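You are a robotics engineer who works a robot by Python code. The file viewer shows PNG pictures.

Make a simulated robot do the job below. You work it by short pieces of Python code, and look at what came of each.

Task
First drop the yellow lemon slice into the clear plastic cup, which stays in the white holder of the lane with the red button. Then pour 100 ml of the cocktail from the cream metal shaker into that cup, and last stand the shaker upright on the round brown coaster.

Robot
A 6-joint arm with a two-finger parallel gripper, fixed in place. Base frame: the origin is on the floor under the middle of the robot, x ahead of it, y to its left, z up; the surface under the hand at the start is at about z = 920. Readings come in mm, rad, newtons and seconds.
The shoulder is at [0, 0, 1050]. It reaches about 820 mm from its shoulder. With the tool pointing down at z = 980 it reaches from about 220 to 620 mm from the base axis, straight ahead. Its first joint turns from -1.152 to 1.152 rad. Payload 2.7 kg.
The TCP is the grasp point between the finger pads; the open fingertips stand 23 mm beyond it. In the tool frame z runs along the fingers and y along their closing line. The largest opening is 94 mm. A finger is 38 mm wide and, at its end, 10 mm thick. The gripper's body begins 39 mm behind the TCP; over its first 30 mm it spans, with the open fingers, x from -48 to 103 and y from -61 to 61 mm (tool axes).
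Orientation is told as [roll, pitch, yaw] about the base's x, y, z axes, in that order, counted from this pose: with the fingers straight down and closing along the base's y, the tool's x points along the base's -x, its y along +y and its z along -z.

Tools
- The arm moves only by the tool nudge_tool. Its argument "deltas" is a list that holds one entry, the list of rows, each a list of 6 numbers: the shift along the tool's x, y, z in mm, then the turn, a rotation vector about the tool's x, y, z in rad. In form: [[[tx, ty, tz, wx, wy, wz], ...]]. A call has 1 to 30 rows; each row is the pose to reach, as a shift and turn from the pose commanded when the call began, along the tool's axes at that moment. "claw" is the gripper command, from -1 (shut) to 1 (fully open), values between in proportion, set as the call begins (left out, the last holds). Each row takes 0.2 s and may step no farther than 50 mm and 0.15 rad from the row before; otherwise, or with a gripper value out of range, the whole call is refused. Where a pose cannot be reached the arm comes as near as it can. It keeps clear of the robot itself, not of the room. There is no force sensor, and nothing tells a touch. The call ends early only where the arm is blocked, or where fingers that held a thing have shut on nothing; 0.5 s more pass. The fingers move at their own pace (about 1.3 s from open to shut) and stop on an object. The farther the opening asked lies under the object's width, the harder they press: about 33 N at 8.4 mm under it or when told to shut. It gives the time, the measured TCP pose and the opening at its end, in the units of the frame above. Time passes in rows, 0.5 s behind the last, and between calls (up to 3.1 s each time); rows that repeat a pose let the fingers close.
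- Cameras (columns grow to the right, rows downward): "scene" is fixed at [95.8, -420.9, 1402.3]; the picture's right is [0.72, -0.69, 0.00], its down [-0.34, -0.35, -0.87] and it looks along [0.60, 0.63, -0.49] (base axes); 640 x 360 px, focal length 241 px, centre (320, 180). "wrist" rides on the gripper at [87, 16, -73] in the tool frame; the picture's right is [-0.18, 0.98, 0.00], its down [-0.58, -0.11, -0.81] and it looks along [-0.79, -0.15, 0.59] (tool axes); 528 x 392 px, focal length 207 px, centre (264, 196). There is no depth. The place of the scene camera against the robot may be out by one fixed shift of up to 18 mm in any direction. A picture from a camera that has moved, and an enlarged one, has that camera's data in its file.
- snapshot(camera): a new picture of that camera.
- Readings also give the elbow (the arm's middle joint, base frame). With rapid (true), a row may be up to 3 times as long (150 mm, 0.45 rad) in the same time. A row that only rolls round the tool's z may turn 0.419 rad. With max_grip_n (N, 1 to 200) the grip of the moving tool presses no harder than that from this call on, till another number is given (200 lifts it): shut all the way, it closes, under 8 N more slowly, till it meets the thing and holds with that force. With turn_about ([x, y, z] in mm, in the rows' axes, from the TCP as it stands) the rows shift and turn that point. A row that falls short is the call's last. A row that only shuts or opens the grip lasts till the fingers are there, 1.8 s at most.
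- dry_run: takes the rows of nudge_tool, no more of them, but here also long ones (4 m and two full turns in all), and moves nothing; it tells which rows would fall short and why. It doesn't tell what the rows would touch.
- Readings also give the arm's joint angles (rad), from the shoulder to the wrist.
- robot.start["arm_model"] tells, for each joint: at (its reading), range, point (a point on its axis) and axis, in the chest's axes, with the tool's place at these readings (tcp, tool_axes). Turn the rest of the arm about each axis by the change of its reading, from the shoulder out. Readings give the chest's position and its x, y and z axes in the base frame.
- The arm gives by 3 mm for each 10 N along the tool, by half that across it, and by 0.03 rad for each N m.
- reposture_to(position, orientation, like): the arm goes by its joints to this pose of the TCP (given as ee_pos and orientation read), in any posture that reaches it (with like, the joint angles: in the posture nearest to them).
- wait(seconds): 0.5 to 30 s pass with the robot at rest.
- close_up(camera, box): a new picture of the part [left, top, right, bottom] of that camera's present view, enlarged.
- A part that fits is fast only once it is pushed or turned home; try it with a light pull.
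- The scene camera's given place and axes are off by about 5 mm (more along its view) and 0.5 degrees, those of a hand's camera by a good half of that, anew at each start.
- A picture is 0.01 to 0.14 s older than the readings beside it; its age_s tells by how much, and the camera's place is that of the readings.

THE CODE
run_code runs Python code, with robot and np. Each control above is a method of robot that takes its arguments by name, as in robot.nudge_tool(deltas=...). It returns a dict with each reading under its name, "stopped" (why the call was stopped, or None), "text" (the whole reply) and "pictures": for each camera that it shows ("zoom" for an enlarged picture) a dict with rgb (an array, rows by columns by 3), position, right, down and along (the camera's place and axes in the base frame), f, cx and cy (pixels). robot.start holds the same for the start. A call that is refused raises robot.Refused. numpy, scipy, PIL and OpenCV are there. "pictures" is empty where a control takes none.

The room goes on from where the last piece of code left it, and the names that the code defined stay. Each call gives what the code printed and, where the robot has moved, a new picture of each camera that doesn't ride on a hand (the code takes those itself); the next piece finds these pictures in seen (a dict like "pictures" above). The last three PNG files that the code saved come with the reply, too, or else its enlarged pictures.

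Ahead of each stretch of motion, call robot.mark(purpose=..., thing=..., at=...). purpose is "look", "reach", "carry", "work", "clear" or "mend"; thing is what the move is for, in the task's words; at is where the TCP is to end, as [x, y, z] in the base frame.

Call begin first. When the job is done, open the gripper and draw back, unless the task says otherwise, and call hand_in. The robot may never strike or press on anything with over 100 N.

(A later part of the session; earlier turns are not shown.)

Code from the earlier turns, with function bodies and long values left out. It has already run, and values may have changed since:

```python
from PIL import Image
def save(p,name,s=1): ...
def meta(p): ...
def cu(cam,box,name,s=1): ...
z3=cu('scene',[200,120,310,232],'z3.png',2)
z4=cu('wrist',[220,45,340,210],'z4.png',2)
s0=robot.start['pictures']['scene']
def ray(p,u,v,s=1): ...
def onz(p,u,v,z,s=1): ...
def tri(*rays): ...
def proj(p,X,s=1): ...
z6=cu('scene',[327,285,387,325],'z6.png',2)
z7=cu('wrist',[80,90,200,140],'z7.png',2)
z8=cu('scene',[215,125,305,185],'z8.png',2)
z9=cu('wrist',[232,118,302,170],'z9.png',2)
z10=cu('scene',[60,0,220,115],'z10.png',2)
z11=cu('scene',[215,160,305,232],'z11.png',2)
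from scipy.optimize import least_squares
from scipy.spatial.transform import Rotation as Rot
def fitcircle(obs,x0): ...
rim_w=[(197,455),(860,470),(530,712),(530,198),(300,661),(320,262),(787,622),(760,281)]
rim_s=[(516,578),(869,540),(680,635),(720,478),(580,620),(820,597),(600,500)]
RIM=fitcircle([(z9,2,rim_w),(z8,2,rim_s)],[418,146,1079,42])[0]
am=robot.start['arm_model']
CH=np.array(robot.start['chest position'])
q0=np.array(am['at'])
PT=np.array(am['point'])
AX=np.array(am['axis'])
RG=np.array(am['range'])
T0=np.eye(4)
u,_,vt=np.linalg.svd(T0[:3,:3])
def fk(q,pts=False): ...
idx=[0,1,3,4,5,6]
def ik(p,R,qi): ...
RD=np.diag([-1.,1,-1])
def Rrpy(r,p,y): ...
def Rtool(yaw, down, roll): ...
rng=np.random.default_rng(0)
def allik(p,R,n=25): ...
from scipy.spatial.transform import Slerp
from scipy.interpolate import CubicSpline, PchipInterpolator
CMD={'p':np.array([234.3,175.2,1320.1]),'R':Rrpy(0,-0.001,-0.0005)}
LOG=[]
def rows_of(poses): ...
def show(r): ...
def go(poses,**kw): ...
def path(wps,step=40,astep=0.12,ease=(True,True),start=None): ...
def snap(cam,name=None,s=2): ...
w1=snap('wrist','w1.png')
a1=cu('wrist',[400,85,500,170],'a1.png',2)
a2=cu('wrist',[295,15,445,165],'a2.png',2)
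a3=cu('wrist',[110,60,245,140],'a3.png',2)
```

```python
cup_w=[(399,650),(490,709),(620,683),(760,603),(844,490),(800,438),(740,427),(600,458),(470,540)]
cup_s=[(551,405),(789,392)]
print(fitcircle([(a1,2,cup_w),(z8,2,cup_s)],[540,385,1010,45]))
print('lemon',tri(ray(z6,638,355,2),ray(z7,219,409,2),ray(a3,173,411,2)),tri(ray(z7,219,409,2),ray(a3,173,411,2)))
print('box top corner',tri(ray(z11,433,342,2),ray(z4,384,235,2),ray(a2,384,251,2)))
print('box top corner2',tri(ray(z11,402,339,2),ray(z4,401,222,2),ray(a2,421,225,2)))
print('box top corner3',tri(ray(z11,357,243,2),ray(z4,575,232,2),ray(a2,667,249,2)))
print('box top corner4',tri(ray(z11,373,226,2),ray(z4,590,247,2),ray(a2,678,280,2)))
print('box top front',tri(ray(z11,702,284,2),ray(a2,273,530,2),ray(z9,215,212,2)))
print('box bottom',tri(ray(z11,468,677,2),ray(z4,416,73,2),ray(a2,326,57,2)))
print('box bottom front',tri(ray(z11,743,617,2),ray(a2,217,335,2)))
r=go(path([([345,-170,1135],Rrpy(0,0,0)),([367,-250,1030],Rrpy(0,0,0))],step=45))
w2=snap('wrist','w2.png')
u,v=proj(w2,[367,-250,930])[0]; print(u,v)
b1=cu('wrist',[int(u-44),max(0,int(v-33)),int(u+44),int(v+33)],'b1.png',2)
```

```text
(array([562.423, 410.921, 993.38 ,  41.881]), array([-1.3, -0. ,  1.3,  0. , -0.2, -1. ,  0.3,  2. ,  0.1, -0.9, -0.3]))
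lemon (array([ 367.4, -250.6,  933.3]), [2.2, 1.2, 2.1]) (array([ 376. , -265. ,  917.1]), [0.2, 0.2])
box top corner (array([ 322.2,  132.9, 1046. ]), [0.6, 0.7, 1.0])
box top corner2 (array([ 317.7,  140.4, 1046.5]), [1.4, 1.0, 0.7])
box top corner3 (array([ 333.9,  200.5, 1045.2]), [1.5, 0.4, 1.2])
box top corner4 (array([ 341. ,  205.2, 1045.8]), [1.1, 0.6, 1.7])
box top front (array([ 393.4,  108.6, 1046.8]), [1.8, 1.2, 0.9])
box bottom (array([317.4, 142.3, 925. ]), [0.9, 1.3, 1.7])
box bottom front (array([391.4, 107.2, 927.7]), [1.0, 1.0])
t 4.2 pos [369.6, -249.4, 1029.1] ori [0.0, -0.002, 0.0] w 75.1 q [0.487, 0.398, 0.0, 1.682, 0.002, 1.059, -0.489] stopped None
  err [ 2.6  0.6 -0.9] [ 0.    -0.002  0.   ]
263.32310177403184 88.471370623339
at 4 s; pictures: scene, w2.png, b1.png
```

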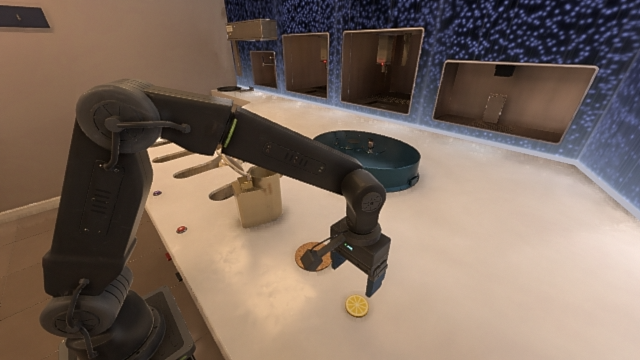

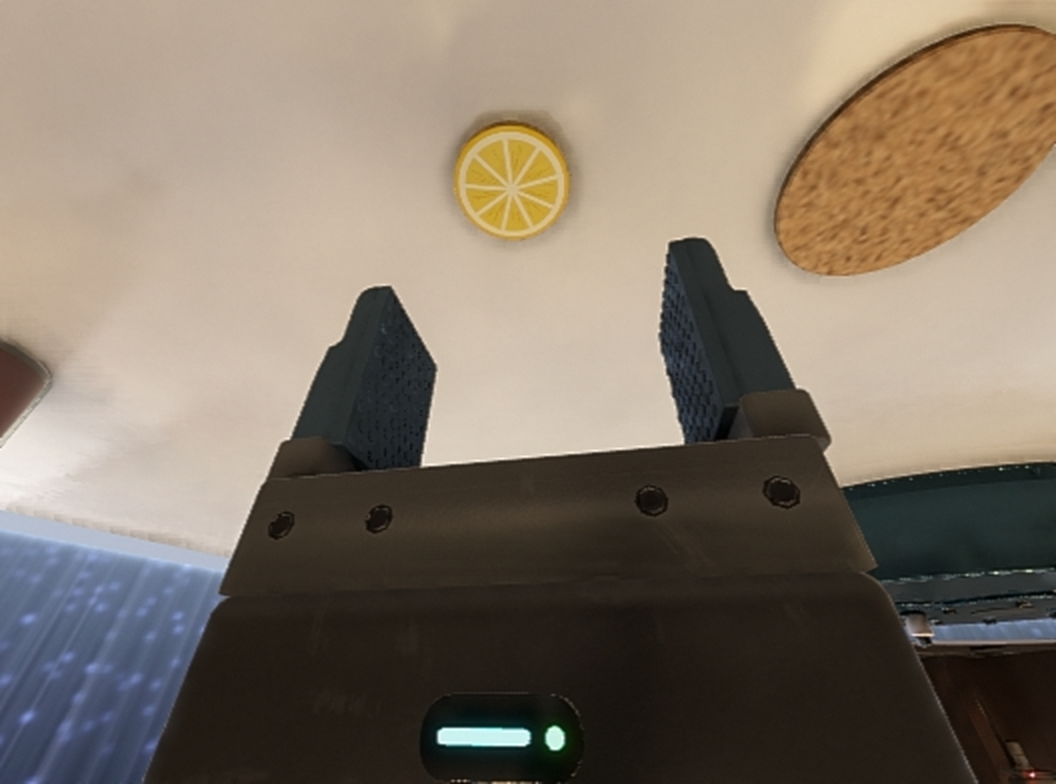

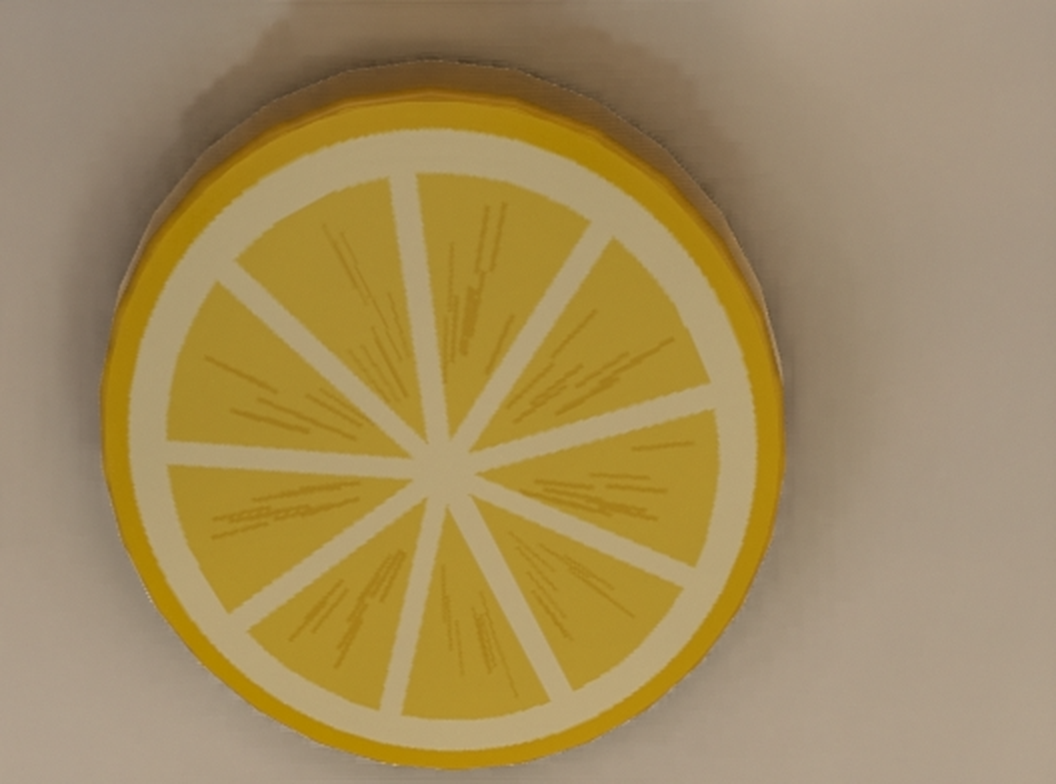

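```python
print('lemon wrist only',tri(ray(z7,219,409,2),ray(a3,173,411,2),ray(b1,444,470,2)))
print(tri(ray(a3,173,411,2),ray(b1,444,470,2)),tri(ray(z7,219,409,2),ray(b1,444,470,2)),tri(ray(z6,638,355,2),ray(b1,444,470,2)))
from PIL import ImageDraw
def overlay(p,pts,name,s=2,lines=(),col='red'):
    im=Image.fromarray(p['rgb'].astype(np.uint8)); im=im.resize((int(im.width*s),int(im.height*s)),Image.LANCZOS); d=ImageDraw.Draw(im)
    if len(pts):
        for u,v in proj(p,np.array(pts),s): d.ellipse([u-2,v-2,u+2,v+2],fill=col)
    cols=['lime','cyan','magenta','red','blue','white','orange']
    for i,ln in enumerate(lines): d.line([tuple(x) for x in proj(p,np.array(ln),s)],fill=cols[i%7],width=1)
    im.save(name)
def toolpose(r=None):
    r=r or LOG[-1]; return np.array(r['ee_pos']),Rrpy(*r['orientation'])
tp,tR=toolpose(); wd=75.1
tips=[tp+tR@np.array([x,y,23]) for x in (-19,19) for y in (-wd/2-10,-wd/2,wd/2,wd/2+10)]
b2=robot.close_up(camera='scene',box=[300,235,420,322])['pictures']['zoom']
overlay(b2,tips,'b2.png')
b3=robot.close_up(camera='wrist',box=[140,100,420,280])['pictures']['zoom']
overlay(b3,tips,'b3.png')
b4=cu('wrist',[370,5,528,145],'b4.png',2)
```

```text
lemon wrist only (array([ 372.4, -257.7,  925.7]), [0.8, 0.6, 0.6])
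(array([ 372. , -257.4,  927.3]), [0.2, 0.2]) (array([ 372.7, -257.7,  925. ]), [0.6, 0.6]) (array([ 360.8, -254.7,  944.9]), [2.2, 2.2])
at 4 s; pictures: b2.png, b3.png, b4.png
```

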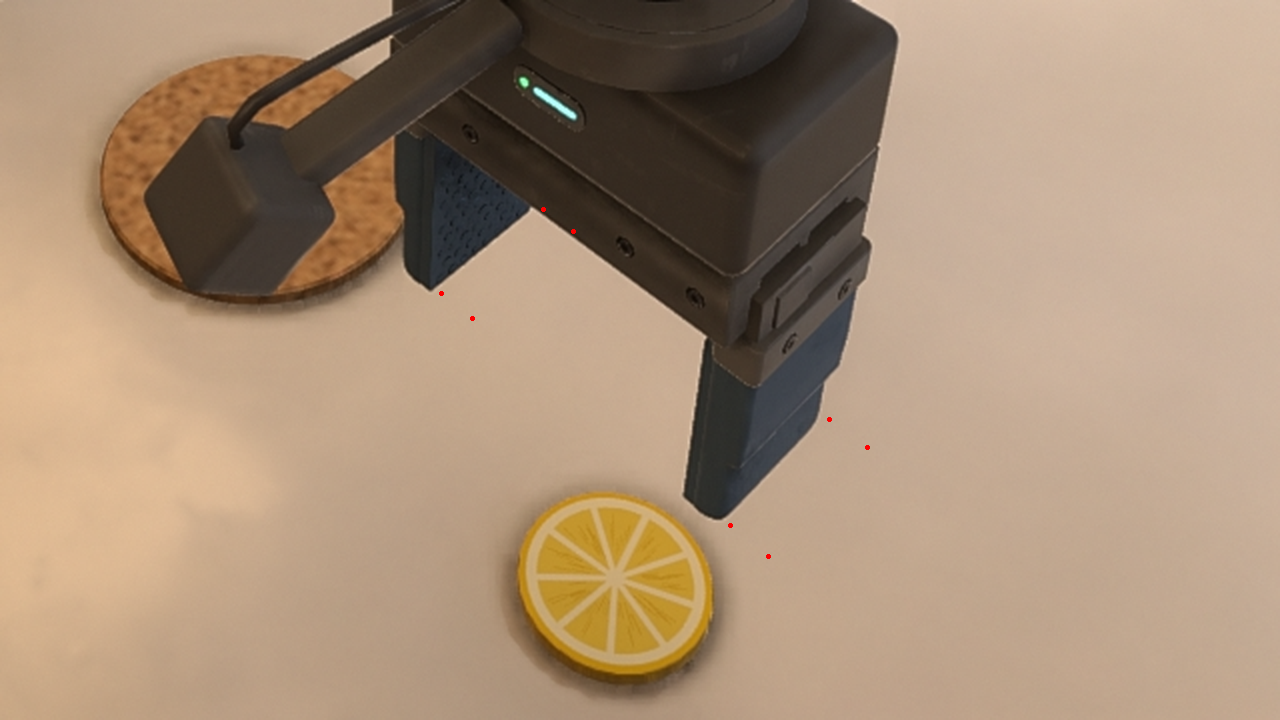

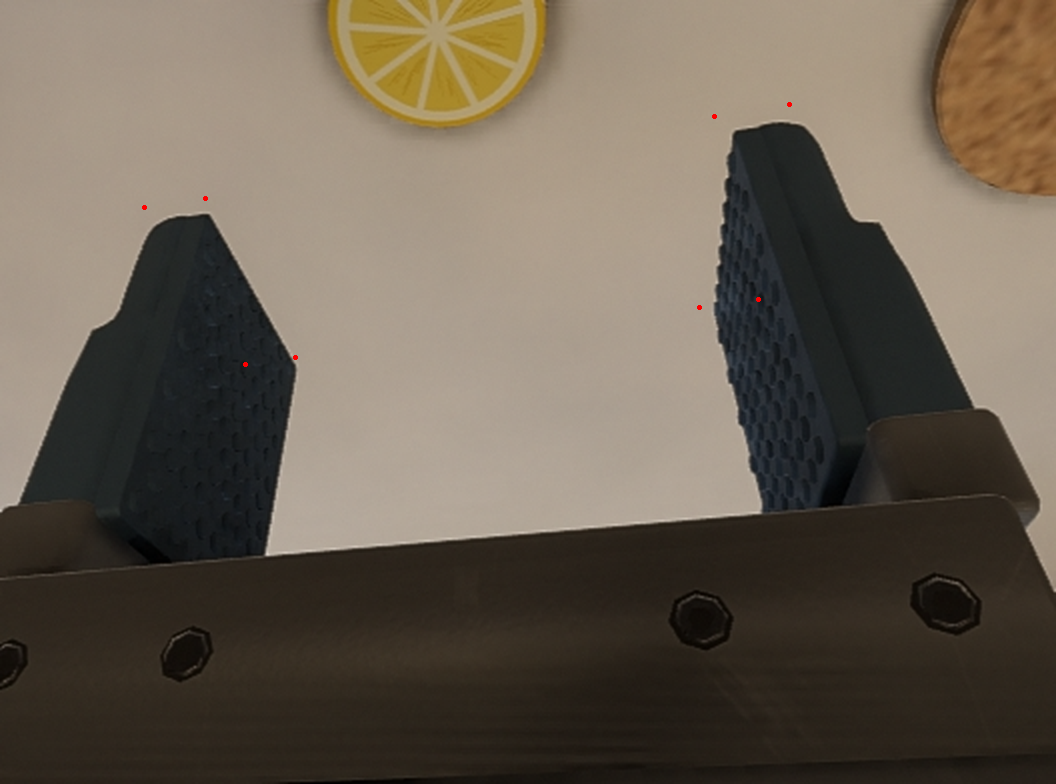

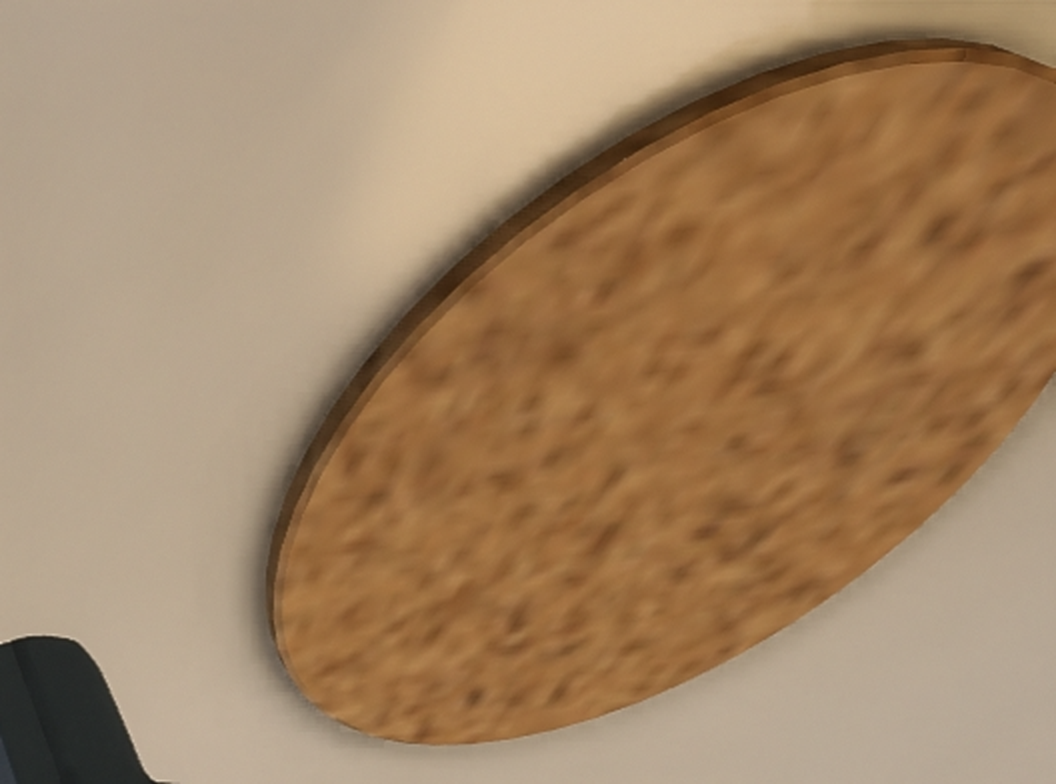

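```python
TP0=(np.array(robot.start['ee_pos']),Rrpy(*robot.start['orientation'])); TP2=toolpose()
def isscene(p): return np.linalg.norm(np.array(p['position'])-s0['position'])<0.5
def corr(p,c=None):
    c=CAL if c is None else c
    k=c[:6] if isscene(p) else c[6:12]
    R=np.array([p['right'],p['down'],p['along']]).T
    q=dict(p); q['position']=np.array(p['position'])+R@k[:3]
    R2=R@Rot.from_rotvec(k[3:]).as_matrix(); q['right'],q['down'],q['along']=R2.T
    return q
OBS={ # name: list of (pic,u,v,toolpose or None)
'lemon':[(z6,638,355),(z7,219,409),(a3,173,411),(b1,444,470)],
'c1':[(z11,433,342),(z4,384,235),(a2,384,251)],
'c2':[(z11,402,339),(z4,401,222),(a2,421,225)],
'c3':[(z11,357,243),(z4,575,232),(a2,667,249)],
'c4':[(z11,373,226),(z4,590,247),(a2,678,280)],
'cf':[(z11,702,284),(a2,273,530),(z9,215,212)],
'cb':[(z11,468,677),(z4,416,73),(a2,326,57)],
'str':[(z8,662,261),(a1,80,769)],
'str2':[(z8,670,324),(a1,91,707)],
}
TOBS={
's1':[(w2,281,524,TP2),(b2,695,298,TP2),(z10,712,433,TP0)],
's2':[(b3,186,654,TP2),(b2,625,246,TP2),(z10,698,428,TP0)],
's3':[(b3,701,619,TP2),(b2,470,133,TP2),(z10,665,420,TP0)],
's4':[(b3,946,603,TP2),(z10,654,416,TP0)],
'led':[(w2,555,738,TP2),(b2,524,82,TP2),(z10,640,323,TP0)],
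'fm':[(b3,208,214,TP2),(b2,684,495,TP2)],
'fp':[(b3,735,131,TP2),(b2,432,290,TP2)],
}
def bundle(verbose=True):
    global CAL,PTS
    names=list(OBS); tn=list(TOBS)
    X0=[tri(*[ray(p,u,v,2) for p,u,v in OBS[n]])[0] for n in names]
    for n in tn:
        rs=[]
        for p,u,v,(tp,tR) in TOBS[n]:
            o,d=ray(p,u,v,2); rs.append((tR.T@(o-tp),tR.T@d))
        X0.append(tri(*rs)[0])
    sig=np.r_[10,10,11,[0.007]*3,2,2,2.5,[0.004]*3]
    def res(x):
        c=x[:12]; X=x[12:].reshape(-1,3); out=list(c/sig); D=dict(zip(names+tn,X))
        def add(p,u,v,P,ang):
            q=corr(p,c); e=proj(q,P,2)[0]-[u,v]; dist=np.linalg.norm(P-q['position'])
            out.extend(e/np.sqrt(1.5**2+(2*p['f']*ang)**2+(2*p['f']*0.3/dist)**2))
        for n in names:
            for p,u,v in OBS[n]: add(p,u,v,D[n],0.0003 if isscene(p) else 0.0015)
        for n in tn:
            for p,u,v,(tp,tR) in TOBS[n]: add(p,u,v,tp+tR@D[n],0.0007)
        out+=[(D['s1'][1]+D['s4'][1])/0.5,(D['s2'][1]+D['s3'][1])/0.5,(D['fm'][1]+D['fp'][1])/0.7]
        for n in('fm','fp'): out+=[(D[n][0]-18.5)/0.7,(D[n][2]-22.5)/0.7]
        for n in('s2','s3','s4'): out+=[(D[n][0]-D['s1'][0])/0.3,(D[n][2]-D['s1'][2])/0.3]
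        return np.array(out)
    f=least_squares(res,np.r_[np.zeros(12),np.ravel(X0)],x_scale=np.r_[sig,np.ones(3*len(X0))])
    CAL=f.x[:12]; PTS=dict(zip(names+tn,f.x[12:].reshape(-1,3)))
    sd=np.sqrt(np.diag(np.linalg.inv(f.jac.T@f.jac)))
    print('CAL',CAL,'rms',np.sqrt(np.mean(f.fun**2)),'max',np.abs(f.fun).max())
    if verbose:
        for i,n in enumerate(PTS): print(n,PTS[n].round(1),sd[12+3*i:15+3*i].round(1))
bundle()
c=corr(b1); L=PTS['lemon']
for uv in [(101,430),(783,430),(440,769),(440,93)]: print(np.linalg.norm(onz(c,*uv,L[2],2)-L))
for t in (5,6,7,8): print(t,np.linalg.norm((onz(c,440,60,L[2]-t,2)-L)[:2]),np.linalg.norm((onz(corr(z6),660,590,L[2]-t,2)-L)[:2]))
```

```text
CAL [ 11.081  -2.826 -13.641  -0.006  -0.006  -0.002  -1.754  -1.13   -1.407
  -0.001   0.005   0.003] rms 0.8427274625274475 max 4.390482201484163
lemon [ 373.2 -258.7  921.2] [1.  0.5 1.4]
c1 [ 323.   133.7 1042.2] [1.1 0.9 1.2]
c2 [ 318.2  141.4 1042.6] [1.1 0.9 1.2]
c3 [ 334.4  202.1 1041.9] [1.1 1.  1.3]
c4 [ 341.9  206.8 1042.5] [1.2 1.1 1.3]
cf [ 395.9  109.1 1042.1] [1.1 0.9 1.2]
cb [318.4 143.8 917.6] [1.3 1.1 1.5]
str [ 458.7  219.5 1120.6] [1.5 1.5 1.4]
str2 [ 466.7  232.1 1097.8] [1.6 1.6 1.5]
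s1 [ 26.8 -40.  -50.1] [0.8 0.4 0.9]
s2 [ 26.8 -22.  -50.1] [0.8 0.3 0.9]
s3 [ 26.8  21.8 -50.1] [0.8 0.3 0.9]
s4 [ 26.7  39.9 -50.2] [0.8 0.4 0.9]
led [ 28.1   6.2 -77.7] [0.9 0.3 0.9]
fm [ 18.4 -38.9  22.4] [0.6 0.4 0.6]
fp [18.4 39.4 22.6] [0.6 0.4 0.6]
25.119545955390556
25.510440098369582
25.541893100291997
25.15656733301061
5 25.233261661467363 25.523503635509837
6 24.85647378280175 24.92765490564597
7 24.479702442628835 24.332691834668594
8 24.1029484165256 23.738681014533892
at 4 s; pictures: none, as the robot has not moved
```

```python
robot.mark(purpose='reach',thing='yellow lemon slice',at=[373,-258,943])
r=go(path([([371,-258.8,962],Rrpy(0,0,0))],step=35))
TP3=toolpose()
w3=snap('wrist')
u,v=proj(corr(w3),PTS['lemon'])[0]; print(u,v)
c1=cu('wrist',[int(u-100),int(v-74),int(u+100),int(v+74)],'c1.png',2)
c2=cu('scene',[300,255,410,330],'c2.png',2)
```

```text
t 5.4 pos [373.0, -259.0, 961.7] ori [0.0, -0.002, -0.001] w 75.1 q [0.501, 0.522, 0.0, 1.73, 0.0, 0.888, -0.501] stopped None
  err [ 2.  -0.2 -0.3] [-0.    -0.002 -0.001]
265.6583446639706 141.2317561310369
at 5 s; pictures: scene, c1.png, c2.png
```

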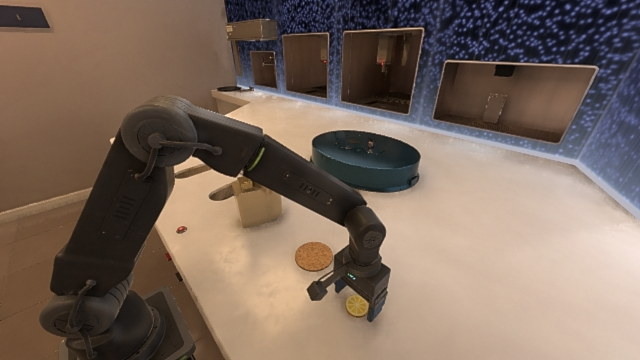

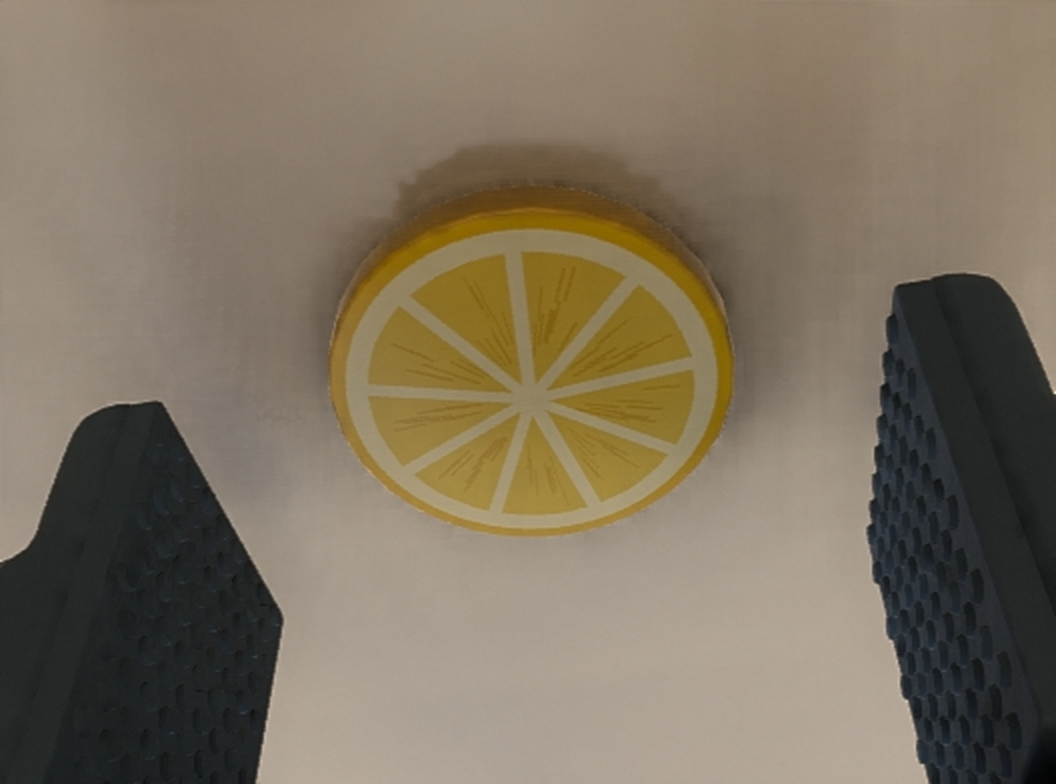

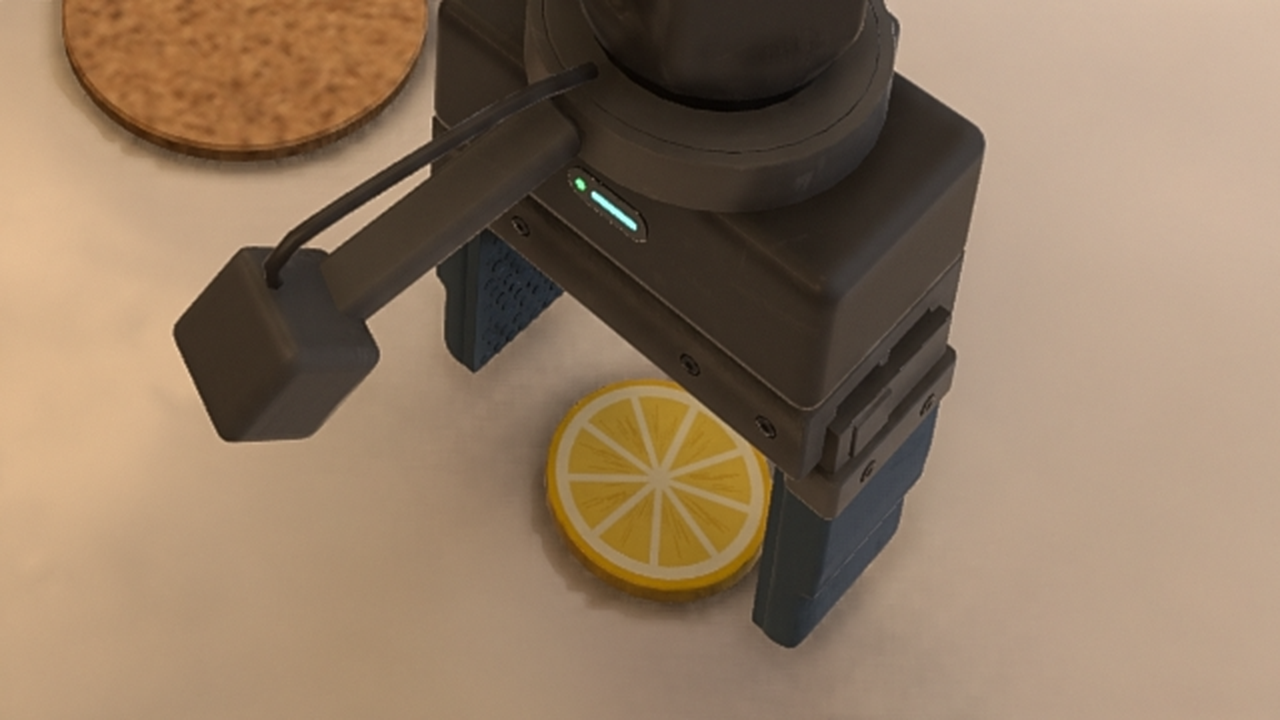

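```python
OBS['lemon']+=[(c1,530,398),(c2,658,478)]
OBS['l1']=[(b1,168,453),(c1,369,391)]
OBS['l2']=[(b1,712,396),(c1,692,364)]
OBS['l3']=[(b1,403,175),(c1,514,253)]
OBS['l4']=[(b1,391,713),(c1,497,510)]
TOBS['s1']+=[(c2,765,427,TP3)];TOBS['s2']+=[(c2,689,364,TP3)];TOBS['s3']+=[(c2,519,226,TP3)];TOBS['led']+=[(c2,580,184,TP3)]
TOBS['fm']+=[(c2,752,621,TP3)];TOBS['fp']+=[(c2,474,372,TP3)]
bundle()
for n in OBS: print(n,[ (proj(corr(p),PTS[n],2)[0]-[u,v]).round(1).tolist() for p,u,v in OBS[n]])
for n in TOBS: print(n,[ (proj(corr(p),t[0]+t[1]@PTS[n],2)[0]-[u,v]).round(1).tolist() for p,u,v,t in TOBS[n]])
c=corr(c1); L=PTS['lemon']
for uv in [(330,385),(734,375),(530,536),(530,209)]: print(np.linalg.norm(onz(c,*uv,L[2],2)-L))
for t in (4,5,6,7,8): print(t,np.linalg.norm((onz(c,530,184,L[2]-t,2)-L)[:2]))
```

```text
CAL [ 10.341   0.284 -13.15    0.     -0.004  -0.003  -1.555  -1.697  -0.866
  -0.005   0.003   0.005] rms 0.8715868597454497 max 4.698981437874788
lemon [ 373.7 -258.7  922.3] [0.8 0.3 1.1]
c1 [ 324.2  133.2 1042.9] [1.  0.7 1.1]
c2 [ 319.5  140.9 1043.2] [1.  0.8 1.1]
c3 [ 335.7  201.3 1042.8] [1.  0.9 1.2]
c4 [ 343.1  206.  1043.5] [1.1 0.9 1.2]
cf [ 396.9  108.5 1043.2] [1.  0.7 1.1]
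cb [320.1 143.2 918.8] [1.2 0.9 1.3]
str [ 458.7  217.8 1122.3] [1.4 1.3 1.3]
str2 [ 466.8  230.2 1099.7] [1.5 1.4 1.3]
l1 [ 368.9 -278.7  921.8] [1.6 0.7 2.4]
l2 [ 372.1 -238.2  922.2] [1.6 0.4 2.3]
l3 [ 354.5 -257.3  919.6] [1.4 0.5 2.6]
l4 [ 392.6 -267.2  922. ] [1.8 0.6 2.3]
s1 [ 27.  -39.8 -49.6] [0.7 0.3 0.8]
s2 [ 27.  -21.8 -49.7] [0.7 0.3 0.8]
s3 [ 27.   21.7 -49.7] [0.7 0.3 0.8]
s4 [ 26.9  39.7 -49.8] [0.8 0.3 0.8]
led [ 28.6   6.2 -77.1] [0.8 0.3 0.9]
fm [ 18.5 -38.7  22.4] [0.6 0.3 0.6]
fp [18.3 39.1 22.5] [0.6 0.4 0.6]
lemon [[-0.7, 1.6], [-1.9, 2.4], [2.4, -0.6], [-3.0, 0.2], [2.3, 1.5], [-0.2, 0.2]]
c1 [[-0.9, 1.0], [-0.4, 0.7], [0.6, 1.2]]
c2 [[1.1, -1.4], [0.4, -2.8], [-0.8, -0.1]]
c3 [[2.4, -2.5], [0.8, -0.7], [-1.1, -3.6]]
c4 [[2.0, -1.6], [0.5, 2.7], [-0.6, -5.0]]
cf [[0.6, -1.1], [-1.0, -1.0], [1.3, -2.1]]
cb [[1.8, -0.9], [-1.9, -2.4], [1.6, -0.4]]
str [[-4.2, 7.9], [1.8, 16.8]]
str2 [[-1.3, 2.3], [0.5, 5.1]]
l1 [[-4.8, 0.3], [2.8, -0.2]]
l2 [[0.3, -0.1], [-0.2, 0.1]]
l3 [[-1.5, 0.3], [0.9, -0.2]]
l4 [[-1.2, 0.2], [0.7, -0.1]]
s1 [[0.7, 1.6], [-2.0, 2.4], [0.3, -2.2], [2.7, -1.7]]
s2 [[1.5, -0.4], [-2.0, 3.0], [-0.2, -1.1], [2.4, -1.4]]
s3 [[0.0, -2.9], [-2.1, 2.2], [0.4, -1.5], [2.4, -2.9]]
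s4 [[-0.3, -3.1], [-0.6, -1.0]]
led [[0.2, -0.1], [-1.2, 2.0], [-1.0, 0.3], [2.6, -2.5]]
fm [[-0.5, -0.1], [-1.7, 3.4], [2.5, -3.4]]
fp [[-2.9, -0.5], [-3.4, 1.2], [1.1, -3.6]]
25.713541636271696
25.622862119590522
25.291241725898555
26.160939927352747
4 26.730681869352225
5 26.158756453494867
6 25.586832300540017
7 25.014909497110214
8 24.44298813793485
at 5 s; pictures: none, as the robot has not moved
```

```python
del OBS['str'],OBS['str2']
bundle(False); print(PTS['lemon'],PTS['cb'])
r=go(path([([371.6,-258.6,941.0],Rrpy(0,0,0))],step=20))
r=go([(CMD['p'],CMD['R'])],claw=-1,max_grip_n=10)
d1=cu('wrist',[165,80,365,228],'d1.png',2)
d2=cu('scene',[300,255,410,330],'d2.png',2)
```

```text
CAL [  9.447   2.099 -13.132   0.004  -0.002  -0.003  -1.436  -1.837  -0.037
  -0.005   0.001   0.002] rms 0.5862014372719778 max 1.7043182580801532
[ 373.277 -258.947  923.179] [319.934 141.721 920.144]
t 6.3 pos [373.1, -258.6, 942.7] ori [0.0, -0.002, -0.001] w 75.0 q [0.499, 0.557, 0.0, 1.742, 0.002, 0.841, -0.501] stopped None
  err [1.5 0.  1.7] [-0.    -0.002 -0.001]
t 9.2 pos [373.4, -258.6, 942.7] ori [0.0, -0.001, -0.001] w 45.9 q [0.499, 0.559, 0.0, 1.738, 0.0, 0.845, -0.499] stopped None
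  err [1.8 0.  1.7] [-0.    -0.001 -0.001]
at 9 s; pictures: scene, d1.png, d2.png
```

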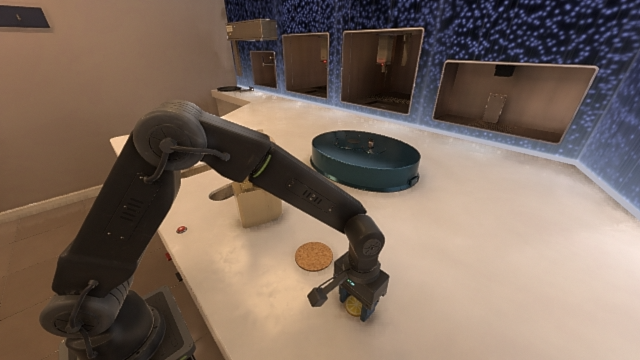

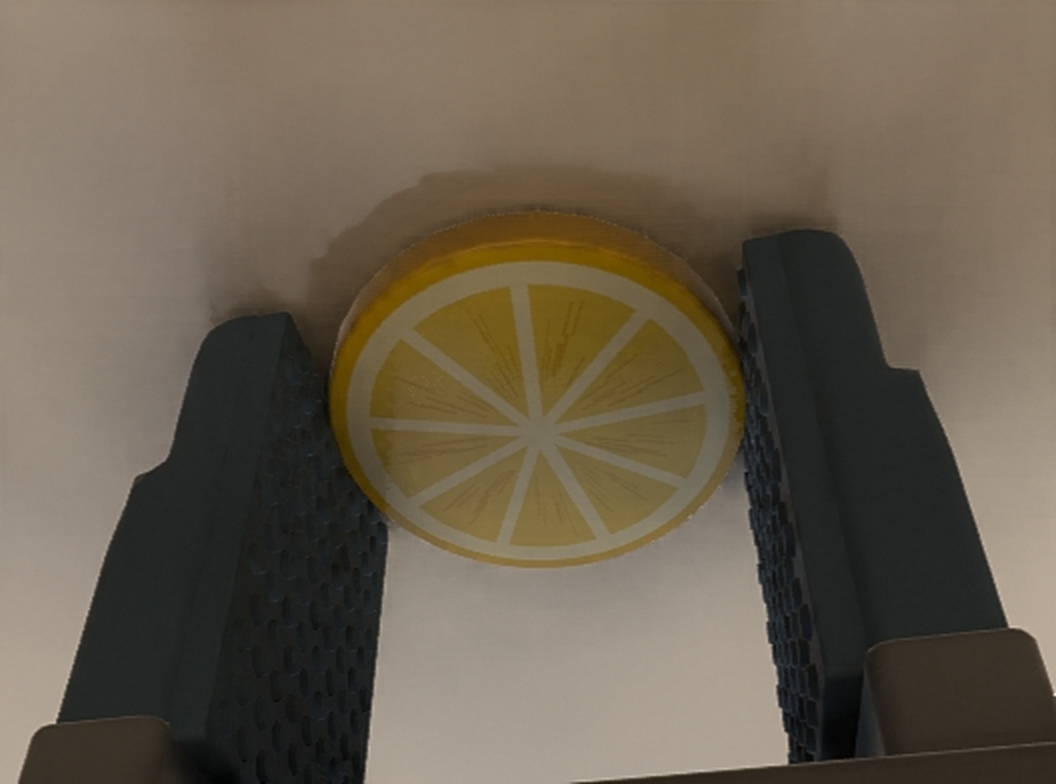

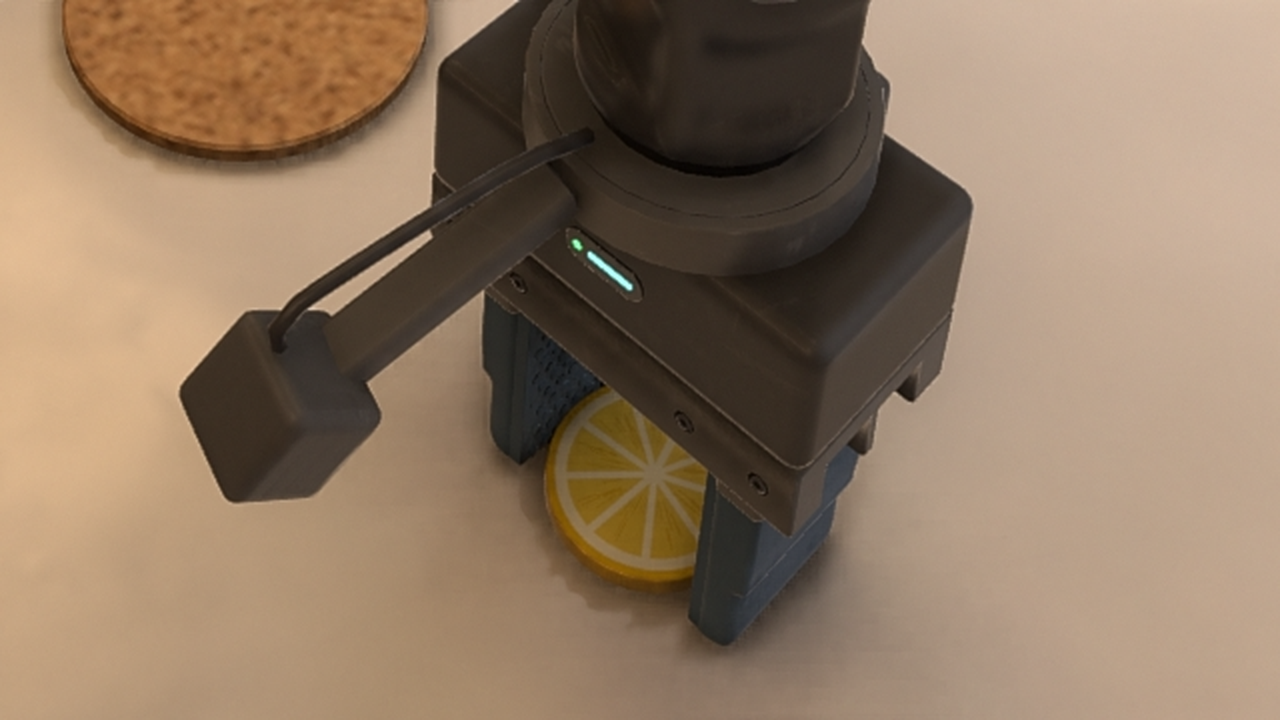

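```python
import inspect
ZC={'lemon':926.0,'cb':920.0}
def bundle(verbose=True):
    global CAL,PTS
    names=list(OBS); tn=list(TOBS)
    X0=[tri(*[ray(p,u,v,2) for p,u,v in OBS[n]])[0] for n in names]
    for n in tn:
        rs=[]
        for p,u,v,(tp,tR) in TOBS[n]:
            o,d=ray(p,u,v,2); rs.append((tR.T@(o-tp),tR.T@d))
        X0.append(tri(*rs)[0])
    sig=np.r_[10,10,11,[0.007]*3,2,2,2.5,[0.004]*3]
    def res(x):
        c=x[:12]; X=x[12:].reshape(-1,3); out=list(c/sig); D=dict(zip(names+tn,X))
        def add(p,u,v,P,ang):
            q=corr(p,c); e=proj(q,P,2)[0]-[u,v]; dist=np.linalg.norm(P-q['position'])
            out.extend(e/np.sqrt(1.5**2+(2*p['f']*ang)**2+(2*p['f']*0.3/dist)**2))
        for n in names:
            for p,u,v in OBS[n]: add(p,u,v,D[n],0.0003 if isscene(p) else 0.0015)
        for n in tn:
            for p,u,v,(tp,tR) in TOBS[n]: add(p,u,v,tp+tR@D[n],0.0007)
        out+=[(D['s1'][1]+D['s4'][1])/0.5,(D['s2'][1]+D['s3'][1])/0.5,(D['fm'][1]+D['fp'][1])/0.7]
        for n in('fm','fp'): out+=[(D[n][0]-18.5)/0.7,(D[n][2]-22.5)/0.7]
        for n in('s2','s3','s4'): out+=[(D[n][0]-D['s1'][0])/0.3,(D[n][2]-D['s1'][2])/0.3]
        for n in ZC: out.append((D[n][2]-ZC[n])/0.7)
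        return np.array(out)
    f=least_squares(res,np.r_[np.zeros(12),np.ravel(X0)],x_scale=np.r_[sig,np.ones(3*len(X0))])
    CAL=f.x[:12]; PTS=dict(zip(names+tn,f.x[12:].reshape(-1,3)))
    sd=np.sqrt(np.diag(np.linalg.inv(f.jac.T@f.jac)))
    print('CAL',CAL,'rms',np.sqrt(np.mean(f.fun**2)),'max',np.abs(f.fun).max())
    if verbose:
        for i,n in enumerate(PTS): print(n,PTS[n].round(1),sd[12+3*i:15+3*i].round(1))
bundle()
CUP=fitcircle([(corr(a1),2,cup_w),(corr(z8),2,cup_s)],[540,385,1010,45]); print(CUP); CUP=CUP[0]
RIM=fitcircle([(corr(z9),2,rim_w),(corr(z8),2,rim_s),(corr(a2),2,[(270,672),(300,593),(400,525),(480,512),(560,545),(580,600),(560,655)])],[418,146,1079,42]); print(RIM); RIM=RIM[0]
# shaker cloud
ya=np.radians(-16); ex=np.array([np.cos(ya),np.sin(ya),0]); ey=np.array([-np.sin(ya),np.cos(ya),0]); ez=np.array([0,0,1.])
def circ(c,a,b,r,n=36): t=np.linspace(0,2*np.pi,n+1); return c+r*(np.outer(np.cos(t),a)+np.outer(np.sin(t),b))
tab=tri(ray(corr(z3),396,205,2),ray(corr(z4),506,370,2))[0]; stab=tri(ray(corr(z3),671,63,2),ray(corr(z4),660,742,2))[0]; print(tab,stab)
hinge=RIM[:3]-50*ex+[0,0,5]; ld=(tab-hinge)/np.linalg.norm(tab-hinge)
sd_=np.array([np.cos(1.08),np.sin(1.08),0]); st_=np.cross(ez,sd_)
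CLOUD=np.vstack([circ(RIM[:3],ex,ey,43),circ(hinge+ld*54,ld,ey,47),[tab+12*ey,tab-12*ey],circ(stab-[0,0,57],st_,ez,47),[stab],circ(stab-[0,0,57]+sd_*25,st_,ez,25)]+[[PTS[k] for k in('c1','c2','c3','c4')]])
def segd(P,a,b):
    t=np.clip((P-a)@(b-a)/((b-a)@(b-a)),0,1); return np.linalg.norm(P-(a+np.outer(t,b-a)),axis=1).min()
def clear(q,cloud=None):
    cloud=CLOUD if cloud is None else cloud
    T,P=fk(q,True); p=T[:3,3]; R=T[:3,:3]
    q2=q.copy(); q2[4]+=np.pi; W=(fk(q2,True)[1][5]+P[5])/2
    return np.round([segd(cloud,P[1],P[3])-85,segd(cloud,P[4],W)-48,segd(cloud,P[5],p-R[:,2]*60)-62,segd(cloud,p+R@[95,16,-80],p+R@[40,5,-100])-28,segd(cloud,p,p+R[:,2]*10)-42])
qn=np.array(LOG[-1]['joint angles'])
for yaw in (0,10,20,36):
    for down in (45,50,55,60):
        R=Rtool(yaw,down,0); p=CUP[:3]+[0,0,22]-R[:,2]*20
        q,e=ik(p,R,[-0.7,0.9,0,0.7,0,0.8,0]); print(yaw,down,q.round(2),round(e,1),clear(q))
```

```text
CAL [  9.623   1.579 -13.356   0.003  -0.002  -0.003  -1.403  -1.412  -0.529
  -0.004   0.      0.001] rms 0.6194761953163876 max 1.836433563649201
lemon [ 372.4 -259.1  924.9] [0.7 0.3 0.6]
c1 [ 323.7  131.7 1044.2] [0.9 0.7 0.9]
c2 [ 318.9  139.4 1044.6] [0.9 0.7 0.9]
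c3 [ 335.   199.5 1044.2] [1.  0.9 1. ]
c4 [ 342.4  204.1 1044.9] [1.  0.9 1. ]
cf [ 396.2  107.2 1044.4] [1.  0.7 0.9]
cb [319.6 141.4 920.4] [1.1 0.8 0.6]
l1 [ 368.9 -279.2  922. ] [1.5 0.7 2.3]
l2 [ 372.  -238.8  922.5] [1.5 0.4 2.2]
l3 [ 354.4 -257.8  920.1] [1.4 0.5 2.5]
l4 [ 392.6 -267.7  922.3] [1.8 0.6 2.2]
s1 [ 27.2 -39.5 -49.8] [0.7 0.3 0.7]
s2 [ 27.2 -21.7 -49.9] [0.7 0.3 0.7]
s3 [ 27.2  21.6 -49.9] [0.7 0.3 0.7]
s4 [ 27.1  39.4 -50. ] [0.7 0.3 0.7]
led [ 28.8   6.4 -77.1] [0.8 0.3 0.8]
fm [ 18.6 -38.7  22. ] [0.6 0.3 0.5]
fp [18.3 39.  22.2] [0.6 0.4 0.6]
(array([567.687, 414.619, 989.623,  42.471]), array([-1.3,  0.2,  1.6,  0.1, -0.3, -1. ,  0.4,  2.2,  0.2, -1.2, -1. ]))
(array([ 418.763,  144.446, 1079.747,   43.157]), array([-0.8,  0.4, -0.7,  0.7,  1.4, -0.4,  0.9, -0.5,  0.2, -0.1,  0.5,
       -0.3, -2. , -0.6, -0.7, -0.3,  0.8,  0.9,  0.6,  0. ,  0.1, -0.2]))
[ 304.2  175.1 1164.1] [ 457.   210.3 1183.7]
0 45 [-0.82  0.96  0.    1.01 -0.83  0.77  1.32] 0.0 [ 42.  61. 109. 155. 173.]
0 50 [-0.81  1.    0.    0.88 -0.66  0.86  1.15] 0.0 [ 35.  59. 109. 153. 173.]
0 55 [-0.8   1.06  0.    0.72 -0.52  0.98  1.01] 0.0 [ 24.  56. 111. 152. 173.]
0 60 [-0.79  1.16  0.    0.48 -0.4   1.15  0.89] 0.0 [ 15.  49. 114. 151. 173.]
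10 45 [-0.79  0.9   0.    1.12 -0.81  0.6   1.18] 0.0 [ 48.  53.  87. 136. 171.]
10 50 [-0.79  0.93  0.    0.99 -0.6   0.71  0.98] 0.0 [ 40.  54.  90. 135. 171.]
10 55 [-0.78  0.99  0.    0.84 -0.45  0.85  0.83] 0.0 [ 29.  52.  94. 135. 172.]
10 60 [-0.77  1.07  0.    0.65 -0.34  1.01  0.72] 0.0 [ 16.  46. 100. 135. 172.]
20 45 [-0.76  0.86  0.    1.18 -0.69  0.46  0.94] 0.0 [ 51.  46.  64. 118. 169.]
20 50 [-0.76  0.9   0.    1.04 -0.48  0.6   0.73] 0.0 [ 42.  48.  69. 117. 170.]
20 55 [-0.76  0.95  0.    0.9  -0.34  0.75  0.59] 0.0 [ 30.  47.  76. 118. 170.]
20 60 [-0.75  1.02  0.    0.72 -0.25  0.93  0.5 ] 0.0 [ 16.  43.  85. 120. 171.]
36 45 [-0.72  0.84  0.    1.14 -0.17  0.38  0.22] 0.0 [ 47.  38.  31.  92. 167.]
36 50 [-0.71  0.88  0.    1.02 -0.11  0.54  0.16] 0.0 [ 38.  39.  41.  93. 168.]
36 55 [-0.71  0.93  0.    0.89 -0.07  0.71  0.13] 0.0 [ 25.  38.  53.  94. 168.]
36 60 [-0.71  1.    0.    0.73 -0.05  0.89  0.1 ] 0.0 [ 10.  34.  66.  94. 169.]
at 9 s; pictures: none, as the robot has not moved
```

```python
Rdrop=Rtool(10,48,0)
pdrop=CUP[:3]+[0,0,24]-Rdrop[:,2]*20
pre=pdrop+[-8,0,60]
P=path([([374,-256,1010],Rtool(0,90,0)),([440,-140,1200],Rtool(0,78,0)),([510,40,1280],Rtool(3,64,0)),([530,240,1265],Rtool(7,52,0)),([540,380,1160],Rdrop),(pre,Rdrop)],step=46)
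def check(P,q=None,cloud=None,every=1):
    q=np.array(LOG[-1]['joint angles']) if q is None else q
    for i,(p,R) in enumerate(P):
        q,e=ik(p,R,q)
        if i%every==0 or i==len(P)-1: print(i,p.round(0),q[idx].round(2),round(e,1),clear(q,cloud))
    return q
check(P)
print(robot.dry_run(deltas=[rows_of(P)])['text'])
```

```text
0 [ 372. -258.  956.] [ 0.5   0.53  1.73 -0.    0.88 -0.5 ] 0.0 [204. 251. 301. 337. 341.]
1 [ 373. -257.  986.] [ 0.5   0.48  1.71 -0.    0.95 -0.5 ] 0.0 [208. 255. 300. 335. 332.]
2 [ 376. -253. 1030.] [ 0.49  0.41  1.66  0.01  1.05 -0.49] 0.0 [213. 261. 295. 334. 319.]
3 [ 385. -240. 1071.] [ 0.46  0.35  1.61  0.03  1.12 -0.47] 0.0 [216. 264. 285. 320. 301.]
4 [ 397. -220. 1109.] [ 0.41  0.3   1.56  0.04  1.19 -0.43] 0.0 [218. 263. 272. 303. 280.]
5 [ 411. -195. 1143.] [ 0.35  0.27  1.49  0.05  1.25 -0.37] 0.0 [218. 261. 260. 285. 260.]
6 [ 426. -168. 1175.] [ 0.29  0.25  1.42  0.05  1.3  -0.3 ] 0.0 [217. 259. 248. 267. 240.]
7 [ 442. -137. 1203.] [ 0.21  0.24  1.36  0.05  1.33 -0.22] 0.0 [216. 255. 238. 249. 223.]
8 [ 458. -103. 1227.] [ 0.13  0.24  1.29  0.04  1.34 -0.15] 0.0 [213. 251. 229. 232. 208.]
9 [ 475.  -68. 1248.] [ 0.05  0.26  1.21  0.02  1.36 -0.07] 0.0 [208. 244. 222. 216. 196.]
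10 [ 490.  -30. 1266.] [-0.04  0.28  1.14 -0.    1.36  0.  ] 0.0 [201. 237. 215. 202. 188.]
11 [ 504.   11. 1277.] [-0.13  0.3   1.08 -0.03  1.34  0.09] 0.0 [193. 225. 188. 186. 172.]
12 [ 512.   54. 1280.] [-0.23  0.31  1.08 -0.08  1.28  0.17] 0.0 [188. 212. 157. 167. 139.]
13 [ 518.   99. 1279.] [-0.32  0.33  1.08 -0.13  1.23  0.26] 0.0 [183. 198. 127. 141. 108.]
14 [ 522.  143. 1276.] [-0.41  0.36  1.07 -0.18  1.18  0.34] 0.0 [176. 185. 101. 111.  83.]
15 [ 526.  187. 1272.] [-0.49  0.39  1.05 -0.24  1.13  0.43] 0.0 [166. 173.  82.  88.  69.]
16 [ 529.  231. 1266.] [-0.57  0.44  1.02 -0.3   1.09  0.51] 0.0 [153. 162.  74.  77.  68.]
17 [ 532.  274. 1254.] [-0.64  0.51  0.97 -0.35  1.07  0.58] 0.0 [136. 149.  74.  79.  79.]
18 [ 535.  311. 1231.] [-0.69  0.58  0.95 -0.4   1.03  0.65] 0.0 [120. 133.  77.  83.  87.]
19 [ 537.  345. 1202.] [-0.74  0.64  0.95 -0.45  0.97  0.72] 0.0 [105. 117.  83.  94.  99.]
20 [ 539.  374. 1168.] [-0.77  0.71  0.95 -0.5   0.91  0.79] 0.0 [ 90. 102.  88. 105. 117.]
21 [ 543.  397. 1130.] [-0.79  0.78  0.95 -0.54  0.85  0.86] 0.0 [ 74.  88.  96. 118. 138.]
22 [ 545.  408. 1103.] [-0.8   0.83  0.95 -0.57  0.81  0.91] 0.0 [ 64.  79.  99. 125. 149.]
23 [ 547.  412. 1088.] [-0.8   0.85  0.96 -0.59  0.79  0.93] 0.0 [ 60.  74.  99. 129. 154.]
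every row is in reach
at 9 s; pictures: scene
```

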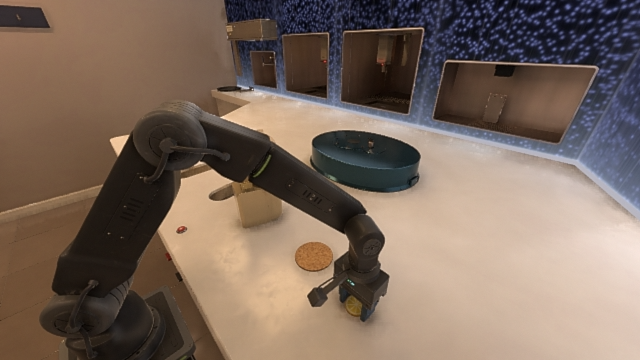

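```python
pre=pdrop+[-4,0,32]
P=path([([374,-256,1010],Rtool(0,90,0)),([440,-140,1200],Rtool(0,78,0)),([510,40,1280],Rtool(3,64,0)),([530,240,1265],Rtool(7,52,0)),([542,385,1155],Rdrop),(pre,Rdrop)],step=46)
robot.mark(purpose='carry',thing='yellow lemon slice',at=[float(x) for x in pdrop.round()])
r=go(P)
TP4=toolpose()
w4=snap('wrist','w4.png')
e1=cu('scene',[130,60,330,200],'e1.png',2)
u,v=proj(corr(w4),CUP[:3])[0]; print(u,v)
e2=cu('wrist',[int(u-100),0,int(u+100),148],'e2.png',2)
```

```text
t 14.5 pos [549.6, 412.9, 1061.7] ori [-0.002, -0.736, 0.178] w 42.5 q [-0.801, 0.874, 0.0, 1.011, -0.632, 0.728, 0.99] stopped None
  err [-0.908  0.605  1.214] [-0.001 -0.003  0.002]
253.33676653174598 66.18201371761148
at 14 s; pictures: scene, w4.png, e1.png, e2.png
```

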